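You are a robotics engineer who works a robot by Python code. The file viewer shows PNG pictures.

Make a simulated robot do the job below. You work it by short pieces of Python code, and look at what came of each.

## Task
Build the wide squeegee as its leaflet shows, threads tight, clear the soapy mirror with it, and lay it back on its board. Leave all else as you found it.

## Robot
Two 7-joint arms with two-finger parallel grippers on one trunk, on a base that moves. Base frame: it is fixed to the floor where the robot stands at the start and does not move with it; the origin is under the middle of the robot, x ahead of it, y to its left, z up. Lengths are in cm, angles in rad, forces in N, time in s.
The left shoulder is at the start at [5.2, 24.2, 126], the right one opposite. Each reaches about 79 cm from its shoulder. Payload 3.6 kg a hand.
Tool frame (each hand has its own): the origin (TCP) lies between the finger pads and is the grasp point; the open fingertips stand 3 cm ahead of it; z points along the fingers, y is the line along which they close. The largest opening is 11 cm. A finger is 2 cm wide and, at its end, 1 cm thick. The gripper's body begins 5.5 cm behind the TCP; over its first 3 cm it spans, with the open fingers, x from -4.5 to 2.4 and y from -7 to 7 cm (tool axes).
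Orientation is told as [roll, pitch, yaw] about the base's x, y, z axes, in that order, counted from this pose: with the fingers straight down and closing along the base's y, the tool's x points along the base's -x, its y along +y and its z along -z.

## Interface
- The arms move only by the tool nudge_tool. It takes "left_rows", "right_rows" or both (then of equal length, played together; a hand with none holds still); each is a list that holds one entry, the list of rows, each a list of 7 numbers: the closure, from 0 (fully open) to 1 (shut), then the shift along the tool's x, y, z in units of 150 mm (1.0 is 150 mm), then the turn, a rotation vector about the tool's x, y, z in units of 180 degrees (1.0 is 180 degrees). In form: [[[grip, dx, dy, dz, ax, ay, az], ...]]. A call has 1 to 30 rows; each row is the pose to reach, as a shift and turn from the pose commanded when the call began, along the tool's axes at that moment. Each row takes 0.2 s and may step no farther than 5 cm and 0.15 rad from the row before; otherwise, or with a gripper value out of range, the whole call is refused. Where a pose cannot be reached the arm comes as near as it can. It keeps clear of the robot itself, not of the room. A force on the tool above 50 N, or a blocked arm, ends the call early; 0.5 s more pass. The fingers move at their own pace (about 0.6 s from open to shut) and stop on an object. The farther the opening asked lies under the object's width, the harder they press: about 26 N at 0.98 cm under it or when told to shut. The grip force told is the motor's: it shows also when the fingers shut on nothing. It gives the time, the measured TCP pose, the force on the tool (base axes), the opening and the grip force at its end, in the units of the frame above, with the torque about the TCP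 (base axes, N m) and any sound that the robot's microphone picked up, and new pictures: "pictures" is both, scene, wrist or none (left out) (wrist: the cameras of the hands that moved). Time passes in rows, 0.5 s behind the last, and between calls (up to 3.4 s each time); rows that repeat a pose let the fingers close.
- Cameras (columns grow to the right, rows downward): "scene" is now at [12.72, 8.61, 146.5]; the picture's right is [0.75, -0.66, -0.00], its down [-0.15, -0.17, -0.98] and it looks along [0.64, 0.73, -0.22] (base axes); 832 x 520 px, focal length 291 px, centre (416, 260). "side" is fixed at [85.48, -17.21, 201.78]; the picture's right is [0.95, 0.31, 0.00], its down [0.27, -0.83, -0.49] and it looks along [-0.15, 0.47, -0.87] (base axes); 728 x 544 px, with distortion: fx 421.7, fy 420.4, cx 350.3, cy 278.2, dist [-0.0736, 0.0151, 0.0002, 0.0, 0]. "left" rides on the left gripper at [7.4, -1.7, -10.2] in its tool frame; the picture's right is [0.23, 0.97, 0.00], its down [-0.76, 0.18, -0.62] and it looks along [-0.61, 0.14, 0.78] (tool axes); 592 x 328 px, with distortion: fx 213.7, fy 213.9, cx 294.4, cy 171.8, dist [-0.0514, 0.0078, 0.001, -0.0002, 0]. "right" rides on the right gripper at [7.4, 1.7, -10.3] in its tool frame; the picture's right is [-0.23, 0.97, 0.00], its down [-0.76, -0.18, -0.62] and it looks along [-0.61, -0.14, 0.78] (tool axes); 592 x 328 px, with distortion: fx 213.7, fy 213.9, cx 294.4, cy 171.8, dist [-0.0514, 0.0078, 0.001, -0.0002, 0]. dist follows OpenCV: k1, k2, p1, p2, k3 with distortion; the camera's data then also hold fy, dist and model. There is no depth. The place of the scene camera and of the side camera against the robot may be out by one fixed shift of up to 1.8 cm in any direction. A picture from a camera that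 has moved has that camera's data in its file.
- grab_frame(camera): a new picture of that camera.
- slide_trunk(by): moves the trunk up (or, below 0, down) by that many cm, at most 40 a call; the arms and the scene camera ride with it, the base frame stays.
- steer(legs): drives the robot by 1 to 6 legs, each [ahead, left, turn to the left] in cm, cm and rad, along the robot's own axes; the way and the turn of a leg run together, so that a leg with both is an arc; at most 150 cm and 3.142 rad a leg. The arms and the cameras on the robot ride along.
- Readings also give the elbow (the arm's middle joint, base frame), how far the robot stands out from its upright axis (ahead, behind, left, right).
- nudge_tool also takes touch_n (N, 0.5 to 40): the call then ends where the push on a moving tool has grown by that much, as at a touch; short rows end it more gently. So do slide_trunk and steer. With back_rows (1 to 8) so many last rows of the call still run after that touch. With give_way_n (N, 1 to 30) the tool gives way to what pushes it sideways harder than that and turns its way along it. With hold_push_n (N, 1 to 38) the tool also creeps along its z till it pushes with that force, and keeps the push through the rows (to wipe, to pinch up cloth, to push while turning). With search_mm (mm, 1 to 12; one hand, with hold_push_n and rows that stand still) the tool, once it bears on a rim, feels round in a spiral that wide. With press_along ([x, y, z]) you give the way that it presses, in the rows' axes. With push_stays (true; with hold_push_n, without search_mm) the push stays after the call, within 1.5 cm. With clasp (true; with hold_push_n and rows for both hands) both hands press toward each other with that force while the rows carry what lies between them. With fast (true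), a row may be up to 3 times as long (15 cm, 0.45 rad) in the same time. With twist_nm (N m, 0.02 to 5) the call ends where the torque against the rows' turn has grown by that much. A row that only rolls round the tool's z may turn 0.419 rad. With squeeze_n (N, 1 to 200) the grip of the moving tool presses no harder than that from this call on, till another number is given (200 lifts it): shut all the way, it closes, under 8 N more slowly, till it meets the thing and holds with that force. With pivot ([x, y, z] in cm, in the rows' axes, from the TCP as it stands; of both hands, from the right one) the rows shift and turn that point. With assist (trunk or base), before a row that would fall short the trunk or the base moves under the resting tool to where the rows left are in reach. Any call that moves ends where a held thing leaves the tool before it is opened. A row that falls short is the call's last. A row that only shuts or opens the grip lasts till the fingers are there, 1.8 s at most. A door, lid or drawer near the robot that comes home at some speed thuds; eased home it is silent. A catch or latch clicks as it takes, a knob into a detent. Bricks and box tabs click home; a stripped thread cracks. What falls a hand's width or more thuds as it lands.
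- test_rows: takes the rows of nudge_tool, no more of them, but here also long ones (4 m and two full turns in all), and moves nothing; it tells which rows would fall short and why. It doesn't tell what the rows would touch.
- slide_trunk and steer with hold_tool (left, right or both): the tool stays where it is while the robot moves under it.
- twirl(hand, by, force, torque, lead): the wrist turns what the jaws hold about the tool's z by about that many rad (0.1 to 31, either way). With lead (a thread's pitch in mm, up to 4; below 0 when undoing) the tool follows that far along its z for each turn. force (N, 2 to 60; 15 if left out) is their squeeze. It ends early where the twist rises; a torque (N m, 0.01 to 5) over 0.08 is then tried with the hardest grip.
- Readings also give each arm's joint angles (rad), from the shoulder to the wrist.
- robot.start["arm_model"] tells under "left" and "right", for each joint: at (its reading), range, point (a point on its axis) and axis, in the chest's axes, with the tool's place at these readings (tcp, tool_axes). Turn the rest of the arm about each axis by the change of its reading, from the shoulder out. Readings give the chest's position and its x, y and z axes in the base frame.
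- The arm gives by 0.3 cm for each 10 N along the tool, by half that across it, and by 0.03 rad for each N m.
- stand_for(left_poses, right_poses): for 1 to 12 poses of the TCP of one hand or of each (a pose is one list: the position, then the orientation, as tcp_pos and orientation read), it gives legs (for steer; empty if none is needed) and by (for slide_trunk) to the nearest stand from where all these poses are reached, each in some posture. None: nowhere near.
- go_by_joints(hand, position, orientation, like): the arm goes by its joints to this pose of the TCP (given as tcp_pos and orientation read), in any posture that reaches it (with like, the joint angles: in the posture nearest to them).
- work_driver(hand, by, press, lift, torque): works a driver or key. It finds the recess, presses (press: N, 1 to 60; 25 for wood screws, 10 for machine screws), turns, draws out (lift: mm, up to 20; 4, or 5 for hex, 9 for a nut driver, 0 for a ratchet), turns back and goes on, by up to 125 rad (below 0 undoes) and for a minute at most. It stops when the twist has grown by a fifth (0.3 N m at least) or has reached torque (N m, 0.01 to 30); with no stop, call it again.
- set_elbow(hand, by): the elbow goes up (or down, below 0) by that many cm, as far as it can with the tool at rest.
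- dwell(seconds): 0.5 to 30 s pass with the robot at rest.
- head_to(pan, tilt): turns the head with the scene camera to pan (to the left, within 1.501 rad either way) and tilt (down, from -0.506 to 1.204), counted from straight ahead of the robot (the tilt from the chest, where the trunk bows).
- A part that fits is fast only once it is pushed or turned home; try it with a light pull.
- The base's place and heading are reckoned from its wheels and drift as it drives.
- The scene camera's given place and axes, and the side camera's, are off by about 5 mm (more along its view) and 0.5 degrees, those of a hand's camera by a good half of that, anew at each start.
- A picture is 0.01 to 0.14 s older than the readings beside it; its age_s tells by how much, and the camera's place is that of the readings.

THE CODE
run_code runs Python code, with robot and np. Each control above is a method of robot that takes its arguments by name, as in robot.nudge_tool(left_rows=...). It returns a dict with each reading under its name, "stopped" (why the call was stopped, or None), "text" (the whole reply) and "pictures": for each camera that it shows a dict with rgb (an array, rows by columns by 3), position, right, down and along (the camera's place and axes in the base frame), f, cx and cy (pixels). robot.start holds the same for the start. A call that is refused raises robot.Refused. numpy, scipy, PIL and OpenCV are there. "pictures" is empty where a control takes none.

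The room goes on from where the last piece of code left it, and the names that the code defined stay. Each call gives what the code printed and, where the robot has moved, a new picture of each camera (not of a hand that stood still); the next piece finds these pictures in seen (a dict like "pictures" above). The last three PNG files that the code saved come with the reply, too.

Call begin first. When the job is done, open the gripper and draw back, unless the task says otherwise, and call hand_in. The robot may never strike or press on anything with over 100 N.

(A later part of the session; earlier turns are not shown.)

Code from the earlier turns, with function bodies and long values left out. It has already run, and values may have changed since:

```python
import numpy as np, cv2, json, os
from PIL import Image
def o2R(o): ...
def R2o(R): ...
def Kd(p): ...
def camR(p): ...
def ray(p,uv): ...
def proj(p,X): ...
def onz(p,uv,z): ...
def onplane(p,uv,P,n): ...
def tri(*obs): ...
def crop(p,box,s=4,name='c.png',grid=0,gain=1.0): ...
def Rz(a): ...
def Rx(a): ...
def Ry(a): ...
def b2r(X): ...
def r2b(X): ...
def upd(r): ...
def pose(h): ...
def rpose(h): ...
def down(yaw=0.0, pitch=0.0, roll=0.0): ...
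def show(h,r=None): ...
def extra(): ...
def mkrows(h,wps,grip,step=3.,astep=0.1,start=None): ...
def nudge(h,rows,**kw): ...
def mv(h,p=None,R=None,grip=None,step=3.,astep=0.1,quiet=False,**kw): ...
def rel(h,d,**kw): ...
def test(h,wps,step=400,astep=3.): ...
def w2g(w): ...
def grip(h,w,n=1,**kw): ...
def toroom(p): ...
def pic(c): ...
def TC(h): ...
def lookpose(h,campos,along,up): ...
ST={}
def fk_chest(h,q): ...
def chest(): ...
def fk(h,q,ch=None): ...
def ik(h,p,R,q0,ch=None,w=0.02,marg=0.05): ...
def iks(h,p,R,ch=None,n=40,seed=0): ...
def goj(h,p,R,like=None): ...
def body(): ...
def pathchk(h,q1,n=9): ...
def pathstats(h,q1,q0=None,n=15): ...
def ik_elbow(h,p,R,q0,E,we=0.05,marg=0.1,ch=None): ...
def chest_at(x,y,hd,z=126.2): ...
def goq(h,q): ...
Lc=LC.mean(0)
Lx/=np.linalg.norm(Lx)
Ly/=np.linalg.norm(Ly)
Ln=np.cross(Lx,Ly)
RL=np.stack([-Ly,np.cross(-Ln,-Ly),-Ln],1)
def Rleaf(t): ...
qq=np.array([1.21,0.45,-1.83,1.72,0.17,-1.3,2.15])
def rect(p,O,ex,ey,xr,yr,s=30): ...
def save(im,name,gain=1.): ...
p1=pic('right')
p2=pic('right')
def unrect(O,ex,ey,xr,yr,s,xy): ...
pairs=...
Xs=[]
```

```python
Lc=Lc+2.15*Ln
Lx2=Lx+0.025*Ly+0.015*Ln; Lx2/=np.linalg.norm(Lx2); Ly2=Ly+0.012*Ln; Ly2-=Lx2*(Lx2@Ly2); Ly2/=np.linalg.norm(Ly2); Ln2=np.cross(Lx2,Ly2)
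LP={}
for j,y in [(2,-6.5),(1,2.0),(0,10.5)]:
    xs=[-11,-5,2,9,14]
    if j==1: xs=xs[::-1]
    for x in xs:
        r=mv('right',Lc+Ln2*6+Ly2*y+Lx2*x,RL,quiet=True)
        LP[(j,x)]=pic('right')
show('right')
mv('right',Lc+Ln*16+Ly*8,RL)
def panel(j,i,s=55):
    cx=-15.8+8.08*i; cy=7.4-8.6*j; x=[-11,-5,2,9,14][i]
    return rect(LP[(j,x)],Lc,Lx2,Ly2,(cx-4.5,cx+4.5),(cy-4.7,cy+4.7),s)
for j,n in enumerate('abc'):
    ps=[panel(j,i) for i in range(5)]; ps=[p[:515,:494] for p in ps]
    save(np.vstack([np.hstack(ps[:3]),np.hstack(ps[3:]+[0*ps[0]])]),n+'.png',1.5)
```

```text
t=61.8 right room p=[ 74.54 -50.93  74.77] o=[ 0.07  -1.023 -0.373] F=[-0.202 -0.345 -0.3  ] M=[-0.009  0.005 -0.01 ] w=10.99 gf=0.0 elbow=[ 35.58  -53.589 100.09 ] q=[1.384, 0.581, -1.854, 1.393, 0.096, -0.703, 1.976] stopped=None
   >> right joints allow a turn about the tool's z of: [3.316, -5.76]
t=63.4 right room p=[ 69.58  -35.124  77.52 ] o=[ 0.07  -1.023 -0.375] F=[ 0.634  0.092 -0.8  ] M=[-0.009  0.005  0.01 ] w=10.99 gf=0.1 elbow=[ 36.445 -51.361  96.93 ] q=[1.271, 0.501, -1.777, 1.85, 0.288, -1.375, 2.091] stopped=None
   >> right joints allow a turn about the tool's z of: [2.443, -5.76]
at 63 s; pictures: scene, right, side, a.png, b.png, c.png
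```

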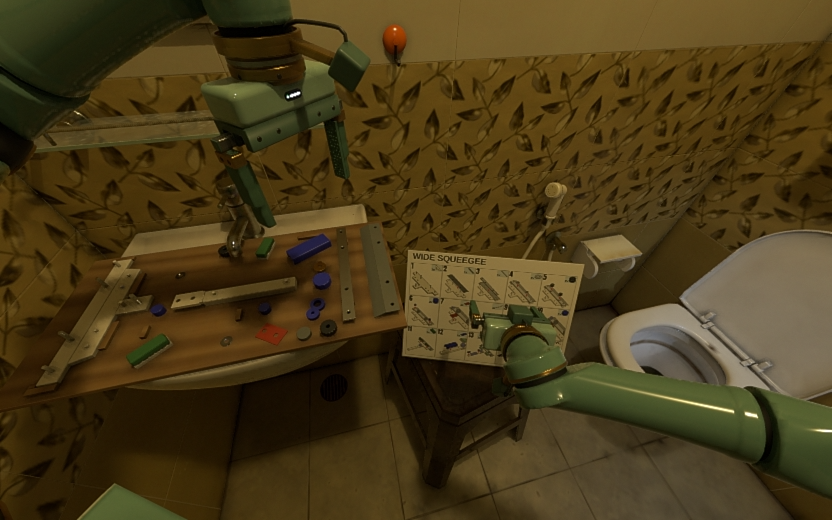

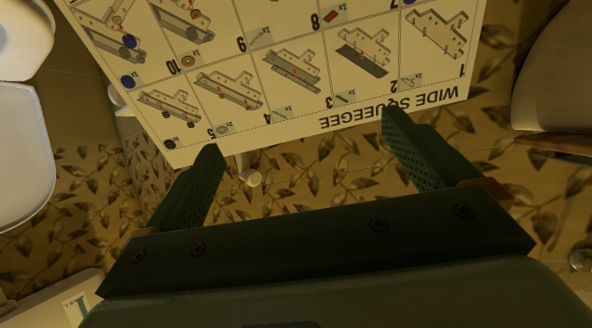

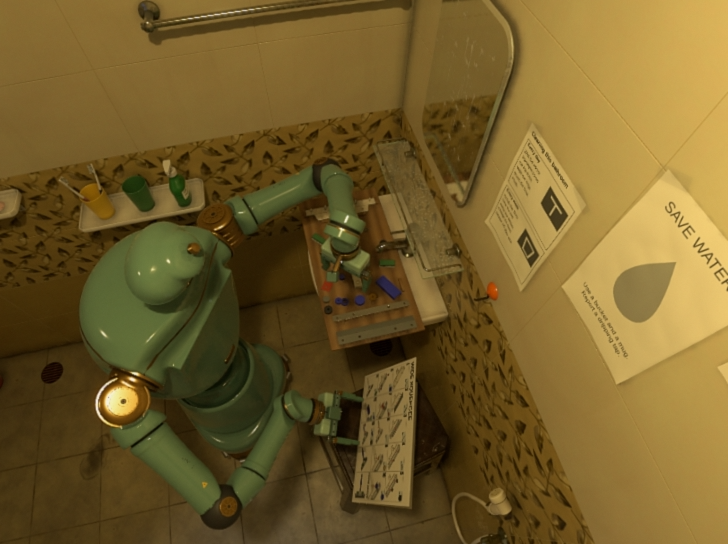

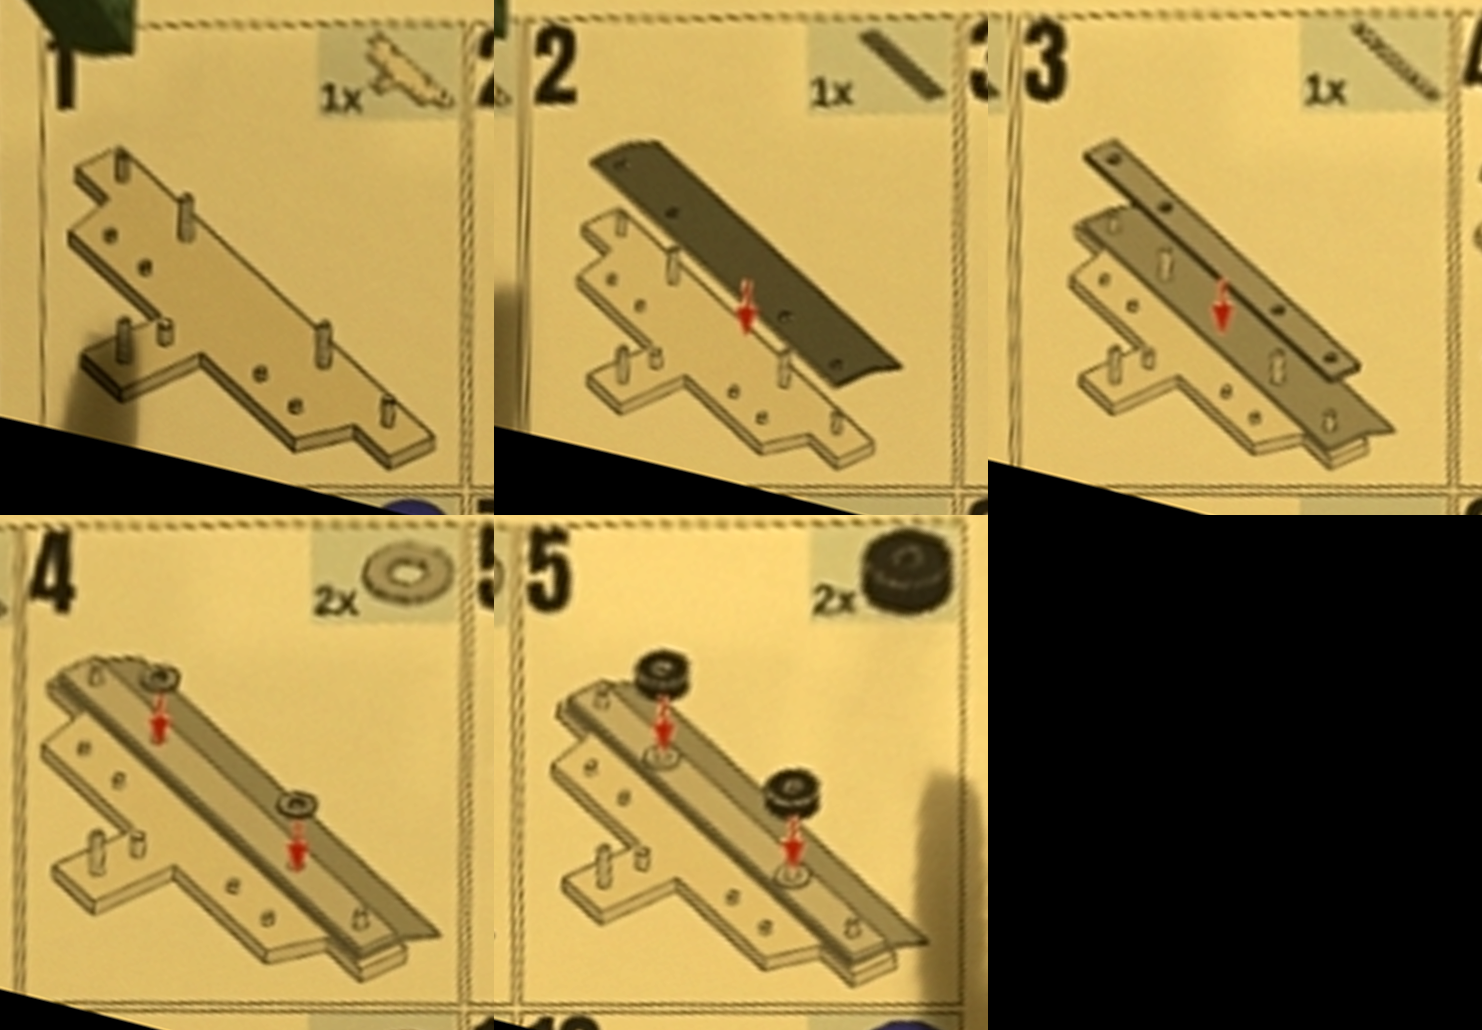

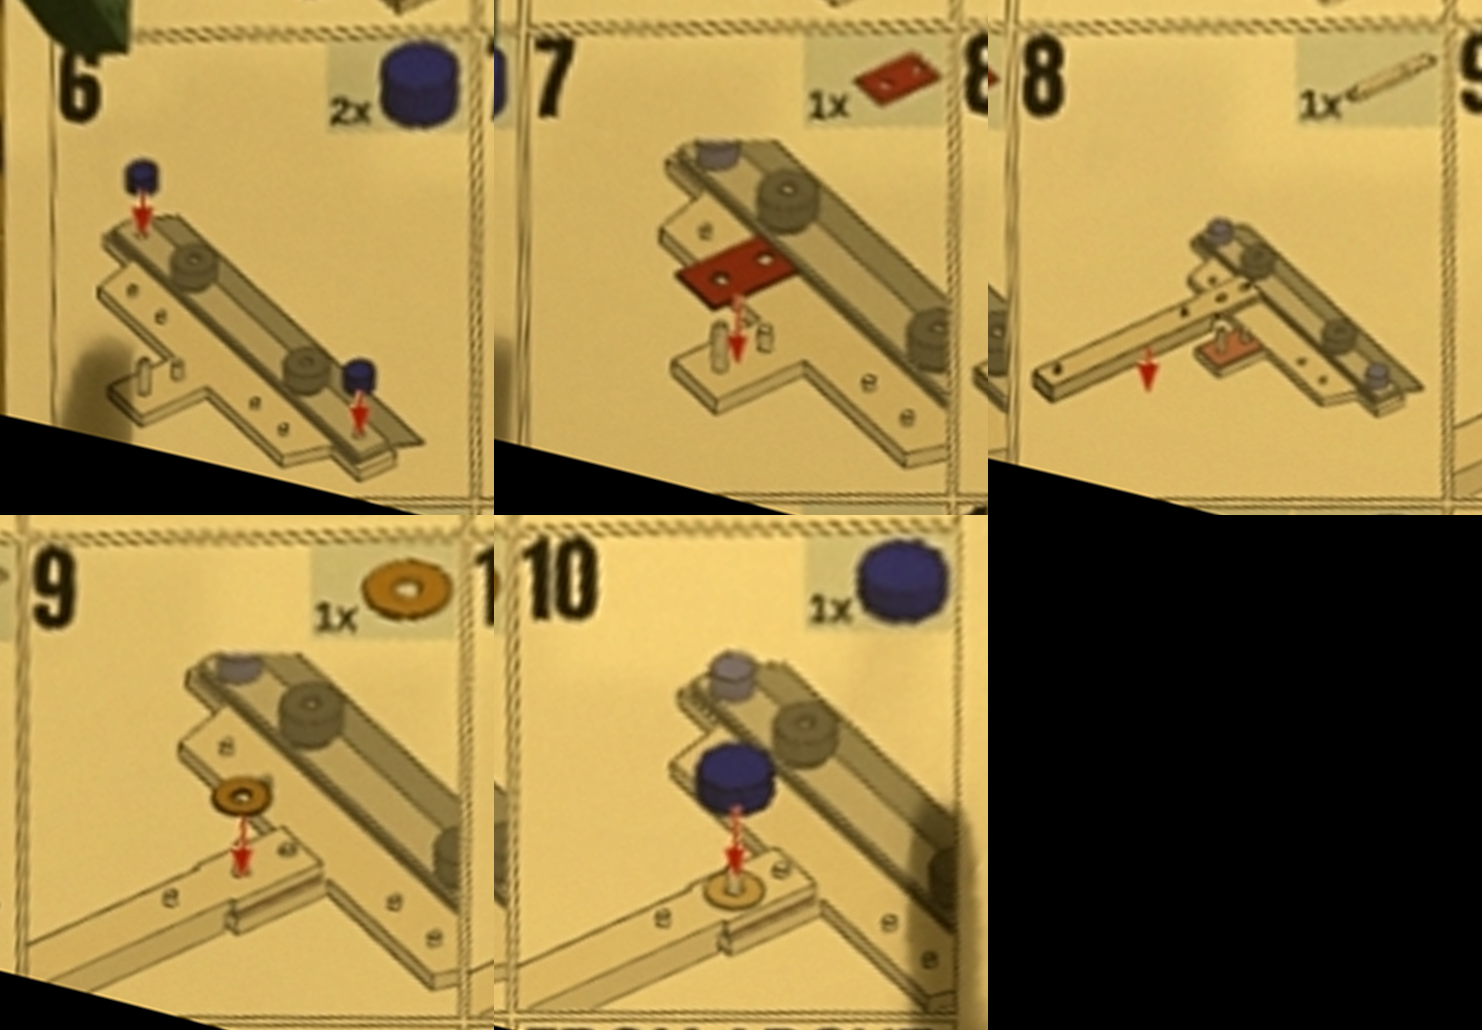

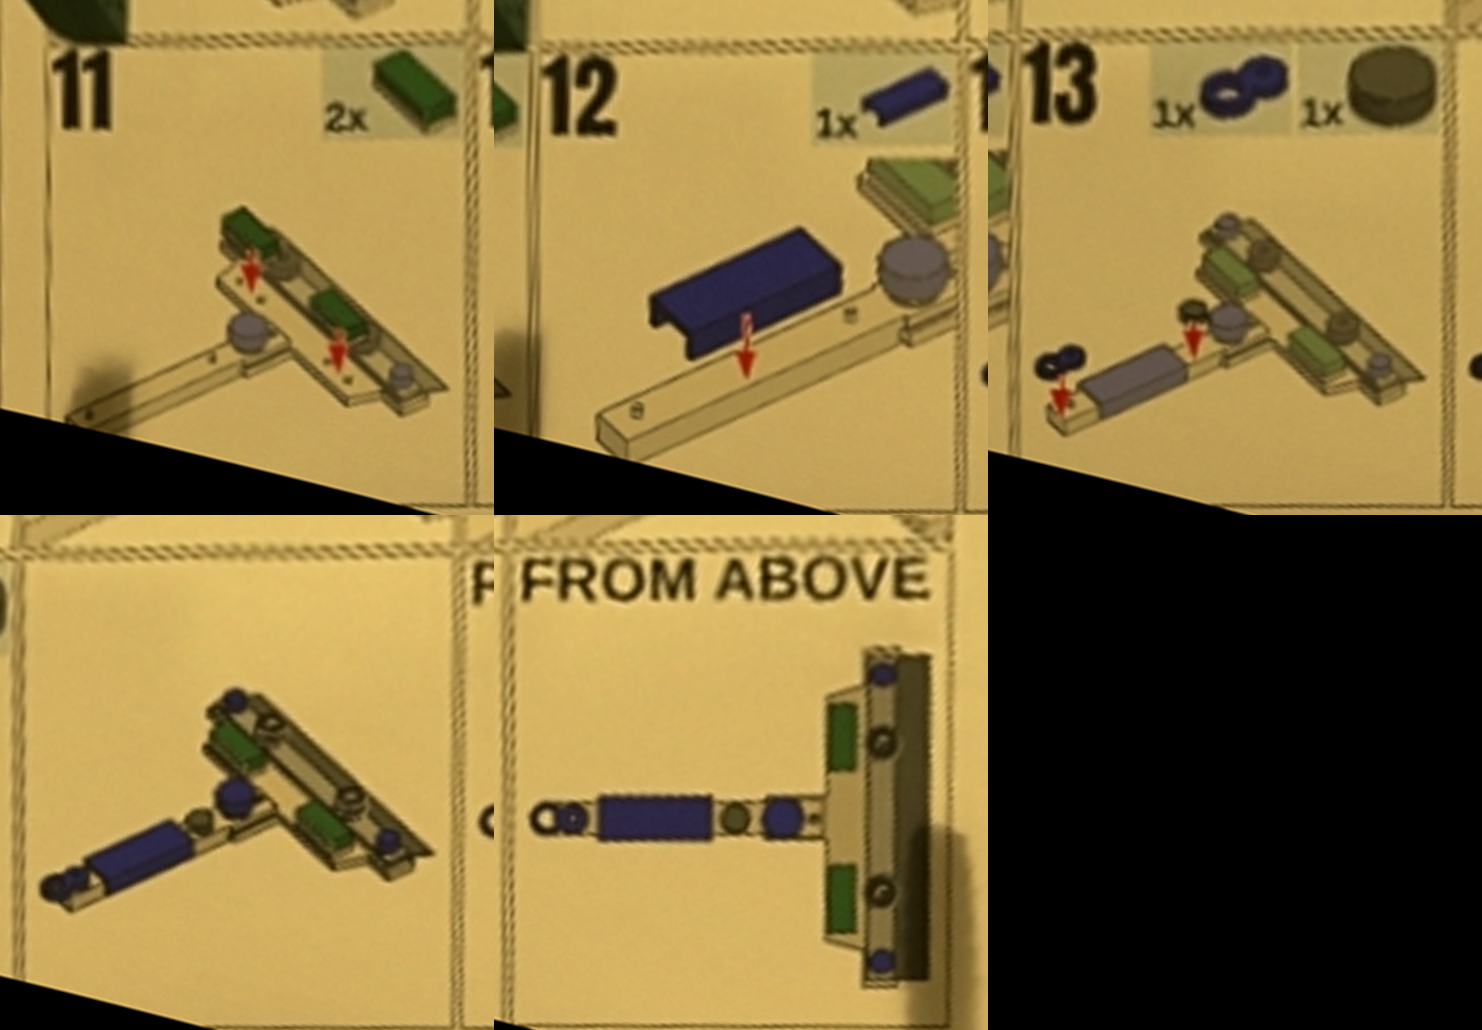

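```python
import pickle; pickle.dump(LP,open('LP.pkl','wb'))
mv('right',(58,-40,92),RL)
upd(robot.slide_trunk(by=10,hold_tool='left')); body()
SV=[]
for P in [(78,-2,104),(78,10,104),(78,22,104)]:
    mv('left',P,down(0.15)); SV.append(pic('left'))
for i,n in enumerate('abc'): crop(SV[i],(0,0,592,230),2.4,n+'.png',grid=20,gain=1.3)
```

```text
t=65.4 right room p=[ 58.107 -39.888  92.21 ] o=[ 0.077 -1.032 -0.378] F=[-0.057  0.497  1.   ] M=[-0.022  0.001  0.   ] w=10.99 gf=0.0 elbow=[ 25.295 -58.701 104.96 ] q=[1.452, 0.972, -1.672, 2.508, 0.592, -1.583, 2.019] stopped=None
   >> right joints allow a turn about the tool's z of: [2.443, -5.585]
base room [24.466 -2.374] hd -0.52 chest [ 28.53   -4.755 121.97 ] lean -0.1193 out [51.7, 30.5, 53.2, 52.9] trunk [-33.4, 43.0] None 
t=69.2 left room p=[ 78.023  -2.079 104.1  ] o=[-0.001  0.002  0.143] F=[ 0.684  0.179 -0.1  ] M=[-0.001 -0.022 -0.03 ] w=10.99 gf=0.2 elbow=[ 71.649  25.972 120.11 ] q=[1.585, 0.956, -1.389, 1.894, -2.299, 2.07, -2.248] stopped=None
   >> left joints allow a turn about the tool's z of: [0.873, -5.585]
t=70.7 left room p=[ 77.876  10.131 104.27 ] o=[-0.002 -0.002  0.153] F=[-0.509  1.109 -0.2  ] M=[-0.007  0.027 -0.01 ] w=10.99 gf=0.0 elbow=[ 65.729  36.302 121.03 ] q=[1.567, 1.34, -1.382, 2.056, -2.236, 2.016, -2.428] stopped=None
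   >> left joints allow a turn about the tool's z of: [0.524, -5.76]
t=72.0 left room p=[ 77.99   21.701 104.   ] o=[-0.002 -0.002  0.153] F=[-0.143  0.547  0.6  ] M=[-0.035  0.02   0.01 ] w=10.99 gf=0.0 elbow=[ 57.527  42.302 122.29 ] q=[1.52, 1.665, -1.375, 2.044, -2.171, 1.932, -2.712] stopped=None
   >> left joints allow a turn about the tool's z of: [0.175, -5.76]
at 72 s; pictures: scene, right, left, side, a.png, b.png, c.png
```

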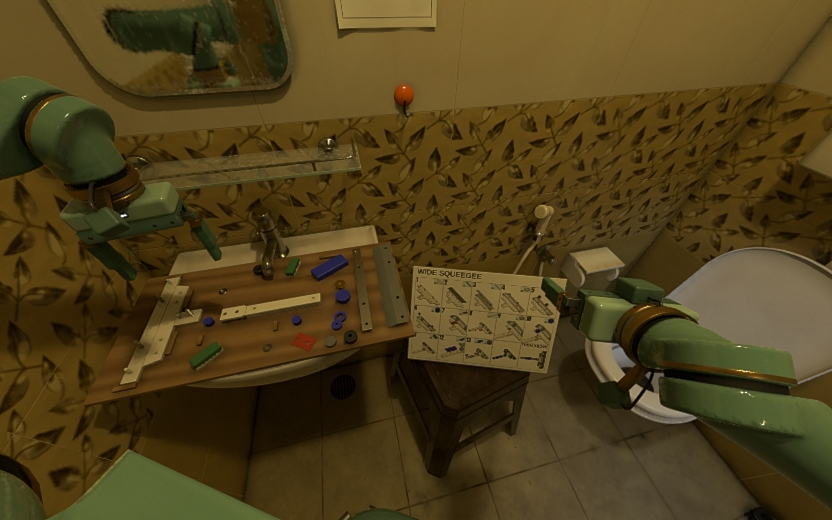

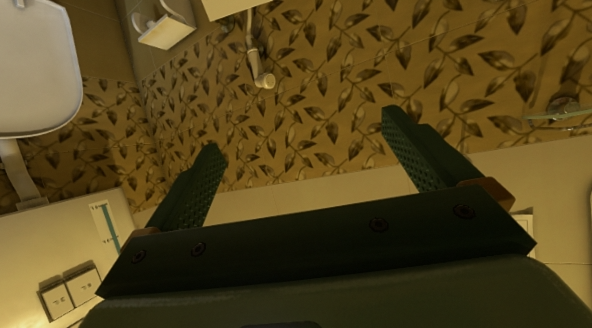

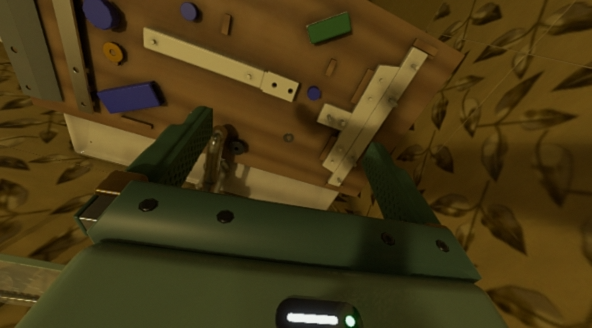

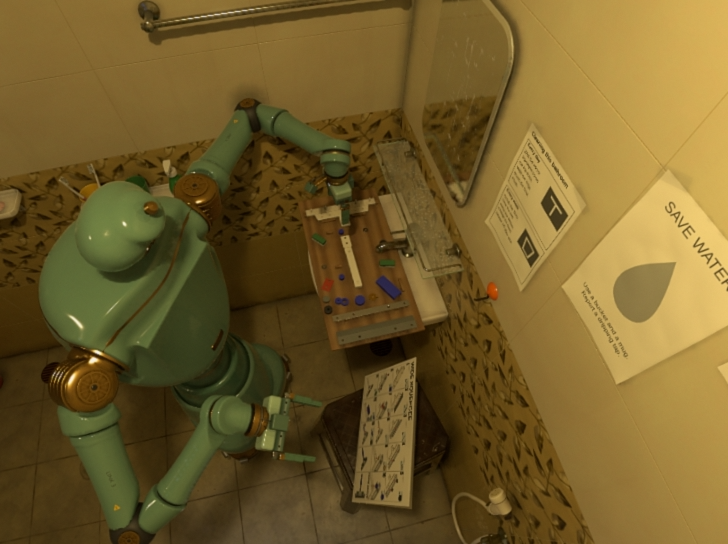

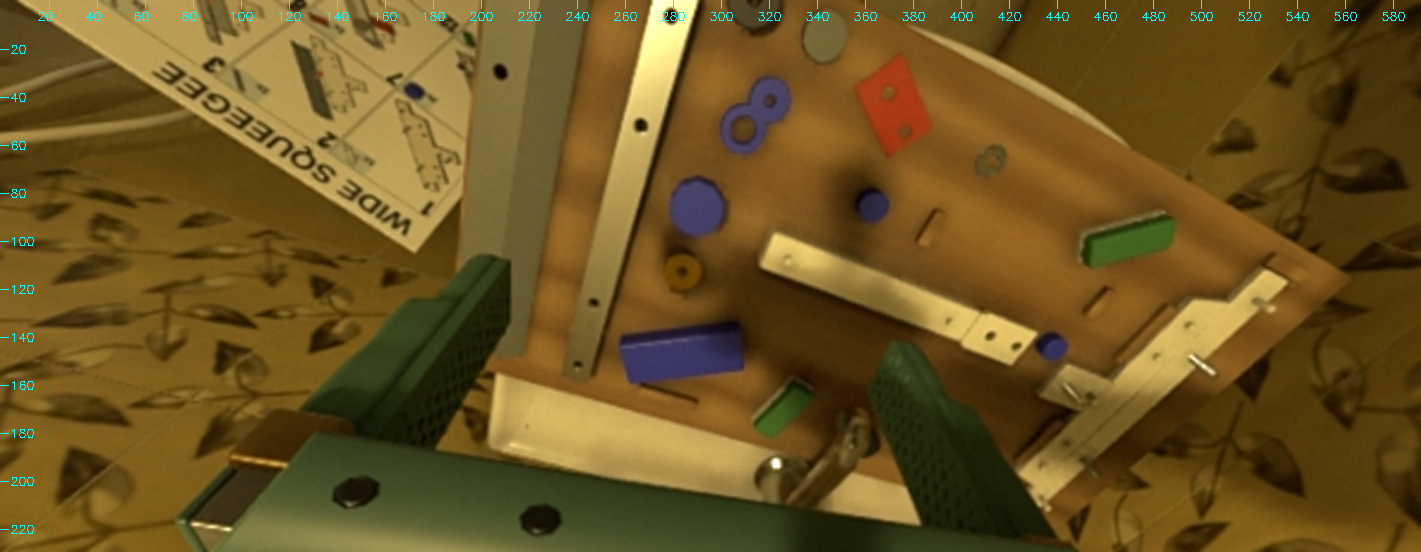

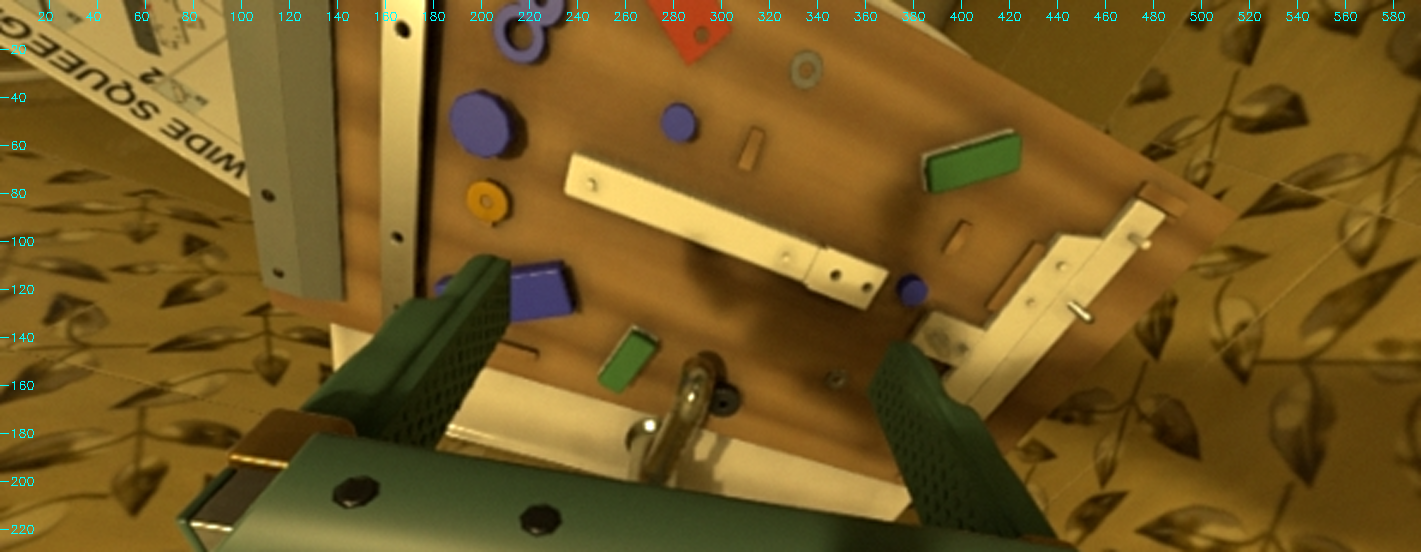

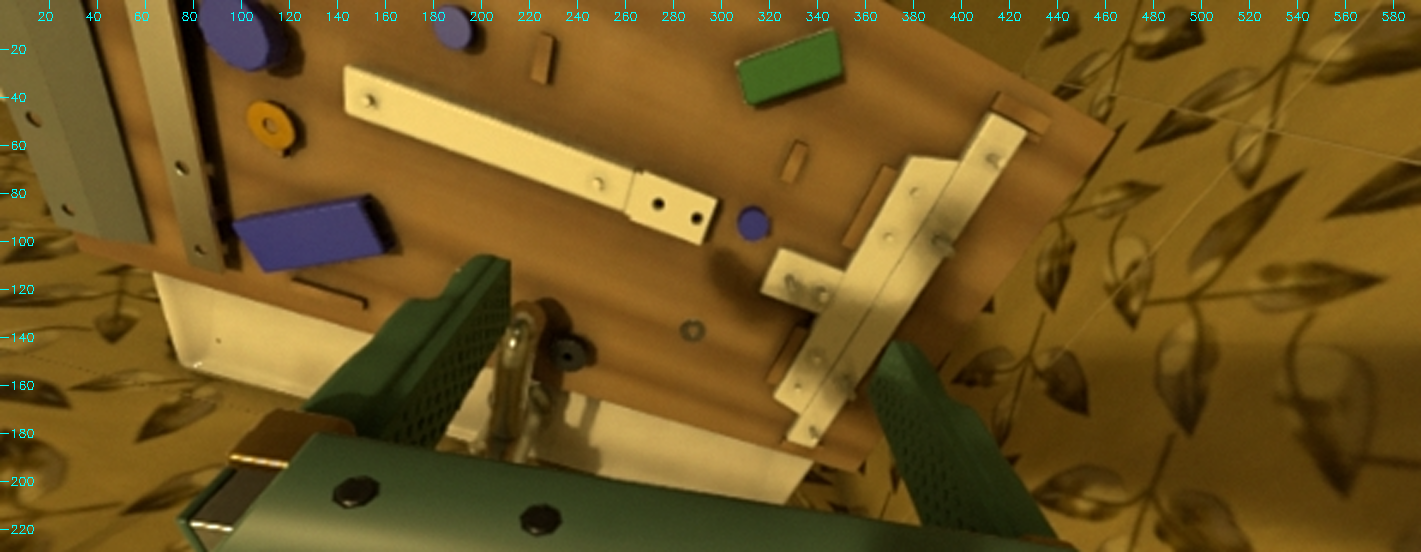

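```python
mv('left',(72,2,106),down(0.3))
def cp(xy,s=2.4): return (xy[0]/s-.5,xy[1]/s-.5)
F={'handle hole1':[(990,336),(835,275),(658,204)],'handle hole2':[(1016,346),(867,287),(697,218)],'handle pin end':[(788,260),(592,184),(370,100)],
'brass':[(682,271),(486,201),(270,124)],'cap1':[(873,205),(679,122),(453,27)],'cap2':[(1053,347),(912,290),(753,224)],'strip far':[(594,302),(397,237),(181,168)],
'nut tap':[None,(725,399),(568,354)],'washer2':[None,(836,379),(692,330)],'washer1':[(991,161),(806,70),None],'pad pin1':[(1190,325),(1061,266),(914,191)],
'board FL':[(1348,272),(1238,216),(1115,133)],'head near corner':[(1287,285),(1166,213),(1026,130)],'head far':[None,None,(816,446)],'tap tip':[None,(703,362),(525,312)],'tap glint':[(855,430),(693,398),(516,345)]}
for n,uv in F.items():
    print(n,*tri(*[(SV[i],cp(u)) for i,u in enumerate(uv) if u is not None])) if sum(u is not None for u in uv)>1 else print(n,onz(SV[2],cp(uv[2]),85))
```

```text
t=74.5 left room p=[ 72.05    1.989 105.81 ] o=[0.002 0.    0.3  ] F=[ 0.259 -0.152 -0.4  ] M=[ 0.007 -0.027 -0.01 ] w=10.99 gf=0.0 elbow=[ 69.741  30.509 120.44 ] q=[1.595, 1.117, -1.337, 2.185, -2.251, 2.124, -1.986] stopped=None
   >> left joints allow a turn about the tool's z of: [1.047, -5.411]
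handle hole1 [80.16  19.567 83.823] [0.15, 0.09, 0.24]
handle hole2 [80.119 21.947 83.715] [0.13, 0.1, 0.23]
handle pin end [80.417  3.986 84.192] [0.13, 0.11, 0.22]
brass [83.855 -1.728 83.34 ] [0.17, 0.1, 0.21]
cap1 [75.804  7.421 83.327] [0.17, 0.1, 0.27]
cap2 [79.402 25.286 82.894] [0.15, 0.12, 0.26]
strip far [87.734 -6.414 84.004] [0.24, 0.11, 0.3]
nut tap [92.073 16.994 83.761] [0.27, 0.27]
washer2 [88.053 24.608 82.21 ] [0.18, 0.18]
washer1 [70.949 12.794 82.513] [0.01, 0.01]
pad pin1 [74.061 33.141 83.141] [0.14, 0.06, 0.19]
board FL [66.612 43.695 80.629] [0.26, 0.17, 0.21]
head near corner [68.928 37.064 82.912] [0.11, 0.24, 0.13]
head far [92.628 36.561 85.   ]
tap tip [88.809 13.911 85.323] [0.38, 0.38]
tap glint [90.251 13.967 86.465] [0.98, 0.32, 0.66]
at 75 s; pictures: scene, left, side
```

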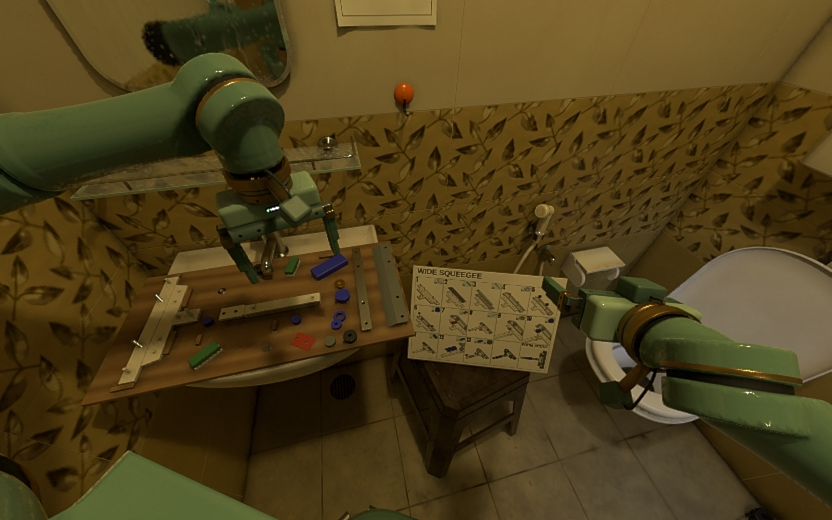

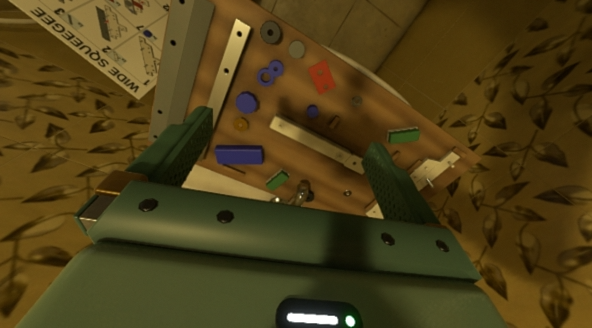

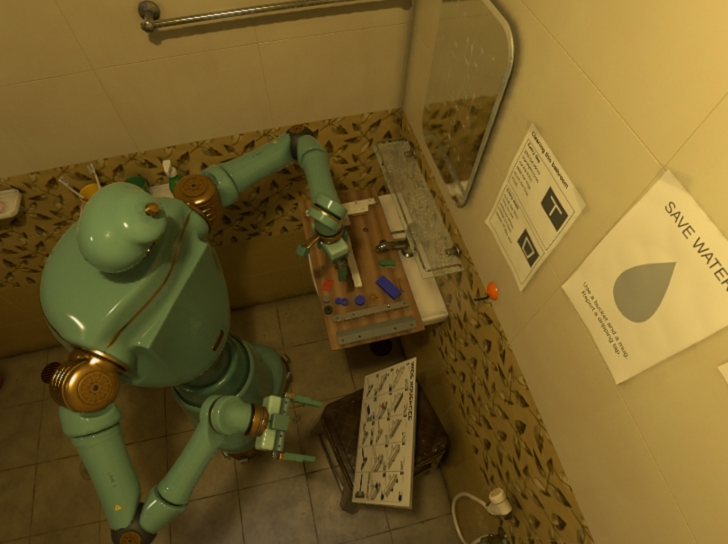

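```python
def top(p,z,ur,vr,s=25,grid=2,gain=1.4,name=None):
    # picture: up = +u, left = +v
    im=rect(p,(0,0,z),(0,-1,0),(1,0,0),(-vr[1],-vr[0]),ur,s)
    im=np.clip(im*float(gain),0,255).astype(np.uint8)
    if grid:
        for v in np.arange(np.ceil(vr[0]/grid)*grid,vr[1],grid):
            X=int(round((vr[1]-v)*s)); cv2.line(im,(X,0),(X,7),(0,255,255),1); cv2.putText(im,'%g'%v,(X-8,18),0,.38,(0,255,255),1)
        for u in np.arange(np.ceil(ur[0]/grid)*grid,ur[1],grid):
            Y=int(round((ur[1]-u)*s)); cv2.line(im,(0,Y),(7,Y),(0,255,255),1); cv2.putText(im,'%g'%u,(9,Y+4),0,.38,(0,255,255),1)
    if name: Image.fromarray(im).save(name)
    return im
top(SV[0],83,(64,100),(-16,46),22,name='a.png'); top(SV[2],83,(64,100),(-16,46),22,name='b.png')
ch=chest(); ch=(ch[0]+np.array([3,0,0]),ch[1])
for yaw in (0,np.pi/2,-np.pi/2):
  for P in [(70,37,86),(90,36,86),(80,15,86),(70,-2,86),(83,-11,86)]:
    S=fk('left',np.zeros(7),ch)[2][1]; Wr=np.array(P)+[0,0,19]; d=(Wr-S)/np.linalg.norm(Wr-S)
    side=np.cross([0,0,1],d); side/=np.linalg.norm(side); dn=np.cross(side,d)
    E=(S+Wr)/2+20*(np.cos(0.7)*dn+np.sin(0.7)*side)
    best=None
    for q7 in(-2,0,2):
        q,e=ik_elbow('left',np.array(P,float),down(yaw),np.array([0.5,0.6,-0.5,1.4,1.2,-1.8,q7]),E,ch=ch)
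        sc_=e+np.linalg.norm(fk('left',q,ch)[2][3]-E)
        if best is None or sc_<best[0]: best=(sc_,q,e)
    _,q,e=best; print(round(yaw,2),P,q.round(2),round(e,2),fk('left',q,ch)[2][3].round(0))
```

```text
0 (70, 37, 86) [-0.35  0.41  0.97  2.02  1.72 -2.58  0.99] 0.0 [43. 34. 96.]
0 (90, 36, 86) [ 0.24  0.83  0.45  1.26  1.45 -2.2   0.76] 0.0 [ 61.  34. 102.]
0 (80, 15, 86) [ 0.12  0.63  0.14  1.95  1.7  -2.55  1.67] 0.0 [57. 30. 96.]
0 (70, -2, 86) [ 0.38  0.55 -0.53  2.12  1.75 -2.62  2.38] 0.0 [61. 24. 96.]
0 (83, -11, 86) [ 0.82  0.37 -0.65  1.45  1.52 -2.3   1.92] 0.0 [ 68.  13. 100.]
1.57 (70, 37, 86) [-0.35  0.41  0.97  2.02  1.72 -2.58  2.56] 0.0 [43. 34. 96.]
1.57 (90, 36, 86) [ 0.24  0.83  0.45  1.26  1.45 -2.2   2.33] 0.0 [ 61.  34. 102.]
1.57 (80, 15, 86) [ 0.15  0.49  0.23  1.95  1.78 -2.81 -2.95] 0.14 [56. 27. 94.]
1.57 (70, -2, 86) [ 0.38  0.55 -0.53  2.12  1.75 -2.62 -2.34] 0.0 [61. 24. 96.]
1.57 (83, -11, 86) [ 0.82  0.37 -0.65  1.45  1.52 -2.3  -2.79] 0.0 [ 68.  13. 100.]
-1.57 (70, 37, 86) [-0.35  0.41  0.97  2.02  1.72 -2.58 -0.58] 0.0 [43. 34. 96.]
-1.57 (90, 36, 86) [ 0.24  0.83  0.45  1.26  1.45 -2.2  -0.81] 0.0 [ 61.  34. 102.]
-1.57 (80, 15, 86) [ 0.12  0.63  0.14  1.95  1.7  -2.55  0.1 ] 0.0 [57. 30. 96.]
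-1.57 (70, -2, 86) [ 0.38  0.55 -0.53  2.12  1.75 -2.62  0.81] 0.0 [61. 24. 96.]
-1.57 (83, -11, 86) [ 0.82  0.37 -0.65  1.45  1.52 -2.3   0.35] 0.0 [ 68.  13. 100.]
at 75 s; pictures: a.png, b.png
```

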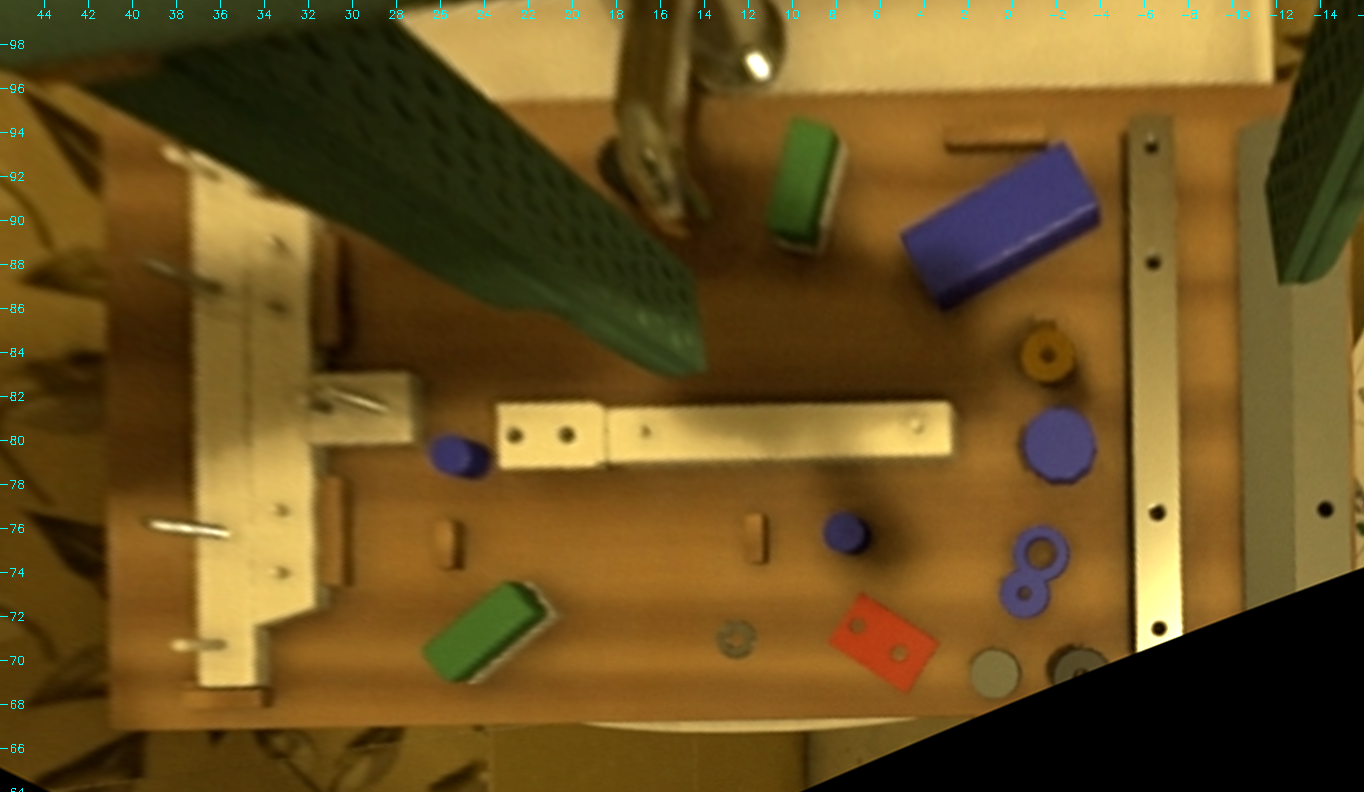

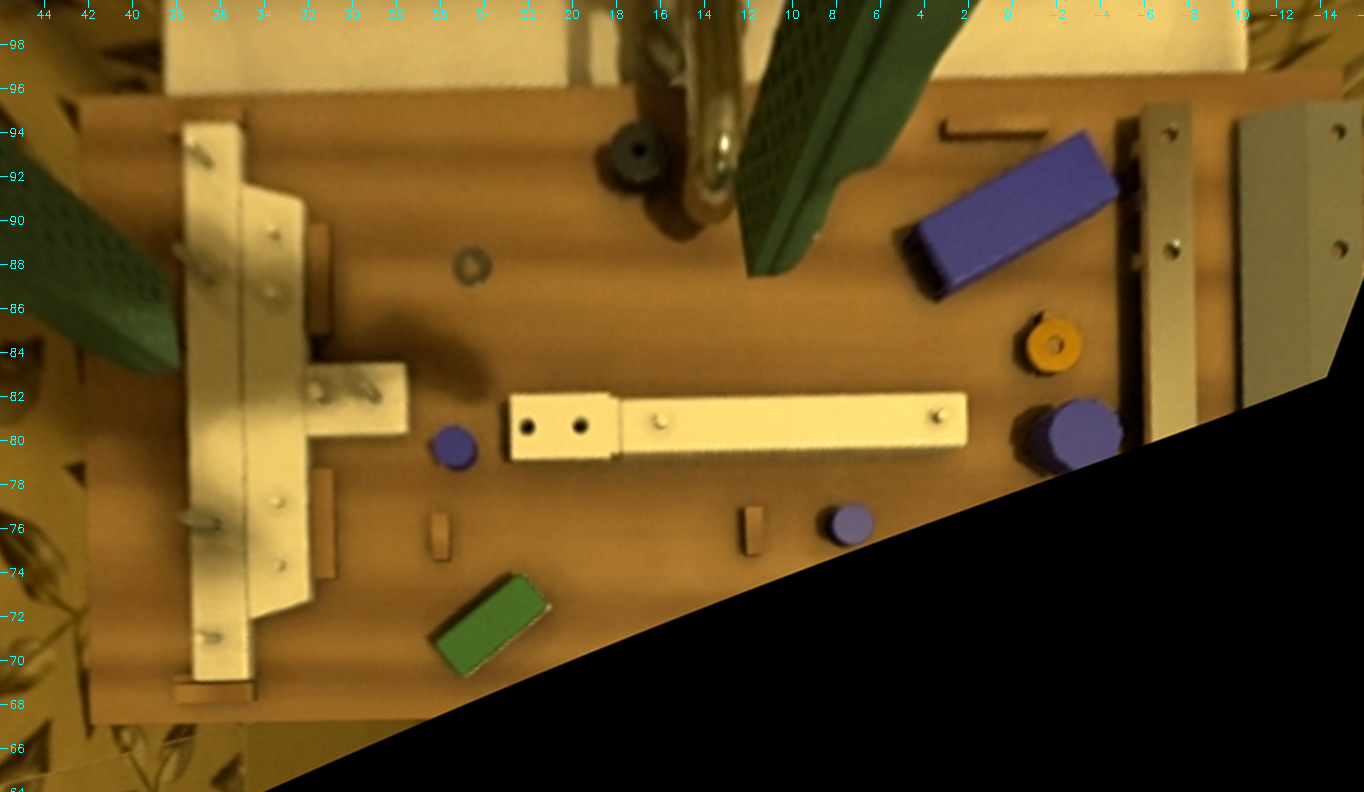

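```python
mv('left',(64,-2,110),down(0.3))
q0=np.array(ST['left_joint angles'])
qa=q0.copy(); qa[4:]=[-1.9,0.9,-1.4]
qb=q0.copy(); qb[4:]=[1.2,-0.8,1.6]
qc,e=ik_elbow('left',np.array([66,0,102.]),down(0),np.array([1.0,0.8,-0.9,2.0,1.7,-2.0,2.0]),np.array([62,25,108.]))
q=q0
for q1 in (qa,qb,qc):
    s=pathstats('left',q1,q); p,R,pts=fk('left',q1); print(q1.round(2),p.round(0),R[:,2].round(2),pts[3].round(0),'dev',round(s[0],1),s[1].round(0),s[2].round(0)); q=q1
```

```text
t=75.8 left room p=[ 63.753  -1.946 109.95 ] o=[-0.    -0.002  0.3  ] F=[-0.568  0.217 -0.3  ] M=[-0.021  0.024 -0.01 ] w=10.99 gf=0.1 elbow=[ 72.113  24.588 122.   ] q=[1.67, 0.916, -1.246, 2.353, -2.176, 2.258, -1.677] stopped=None
   >> left joints allow a turn about the tool's z of: [1.396, -5.061]
[ 1.67  0.92 -1.25  2.35 -1.9   0.9  -1.4 ] [ 61. -18. 120.] [-0.14 -0.86 -0.49] [ 72.  25. 122.] dev 3.0 [ 61. -18. 110.] [ 64.  -2. 120.]
[ 1.67  0.92 -1.25  2.35  1.2  -0.8   1.6 ] [ 65. -20. 124.] [ 0.08 -0.96 -0.26] [ 72.  25. 122.] dev 13.0 [ 54. -21. 120.] [ 65. -18. 134.]
[ 1.01  0.89 -0.8   2.36  2.52 -2.66  2.9 ] [ 66.   0. 102.] [-0.  0. -1.] [ 69.  26. 110.] dev 3.9 [ 65. -20. 102.] [ 67.   0. 124.]
at 76 s; pictures: scene, left, side
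```

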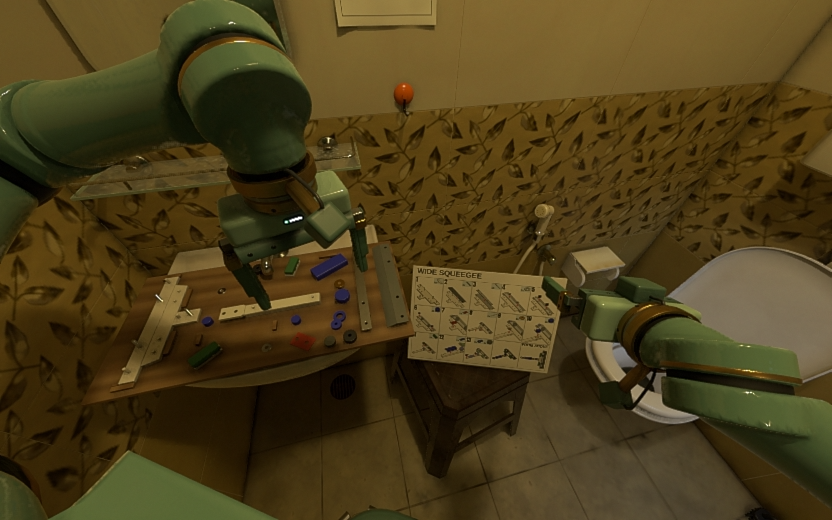

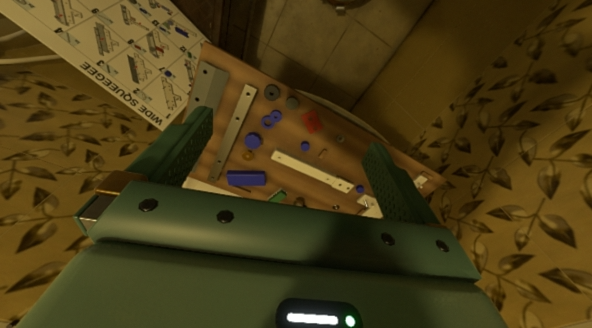

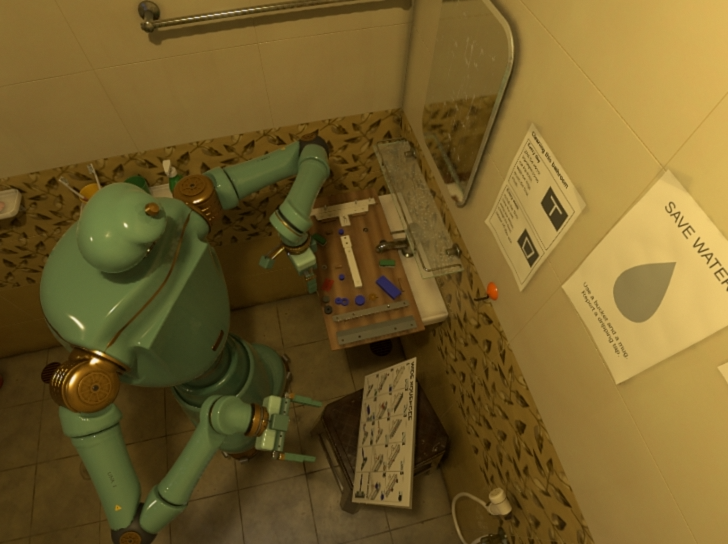

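```python
qc,e=ik_elbow('left',np.array([73,0,99.]),down(-0.4),np.array([1.0,0.8,-0.9,2.0,1.7,-2.0,1.6]),np.array([66,27,110.])); print(qc,e,pathstats('left',qc,qb))
goq('left',qa); goq('left',qb); goq('left',qc)
r=upd(robot.head_to(pan=0.75,tilt=0.7))
```

```text
[ 0.971  0.912 -0.805  2.117  2.235 -2.461  2.063] 2.3691072033989328e-08 (np.float64(4.544712132592013), array([ 65.072, -20.249,  99.   ]), array([ 73.   ,   0.   , 123.897]), array([ 68.495,  24.8  , 109.204]), array([ 72.05 ,  27.204, 121.846]), array([ 63.622,  -2.119, 117.996]), array([ 73.004,  -0.005, 128.894]))
t=77.9 left room p=[ 60.855 -18.306 119.72 ] o=[-1.053  0.063 -0.134] F=[0.497 0.057 0.3  ] M=[ 0.004 -0.014  0.   ] w=10.99 gf=0.0 elbow=[ 71.802  24.55  121.43 ] q=[1.62, 0.906, -1.204, 2.349, -1.918, 0.932, -1.421] stopped=None
t=81.8 left room p=[ 64.975 -20.314 124.51 ] o=[-1.12  -0.935 -0.287] F=[-0.288 -0.295  0.3  ] M=[0.046 0.019 0.01 ] w=10.99 gf=0.0 elbow=[ 71.388  25.685 126.95 ] q=[1.939, 0.941, -1.543, 2.353, 1.061, -0.635, 1.737] stopped=None
t=84.2 left room p=[72.947 -0.159 99.56 ] o=[-0.    -0.001 -0.399] F=[ 0.339  0.381 -0.5  ] M=[-0.015 -0.026  0.   ] w=10.99 gf=0.1 elbow=[ 68.829  27.567 110.58 ] q=[1.019, 0.934, -0.873, 2.115, 2.203, -2.386, 2.025] stopped=None
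at 86 s; pictures: scene, left, side
```

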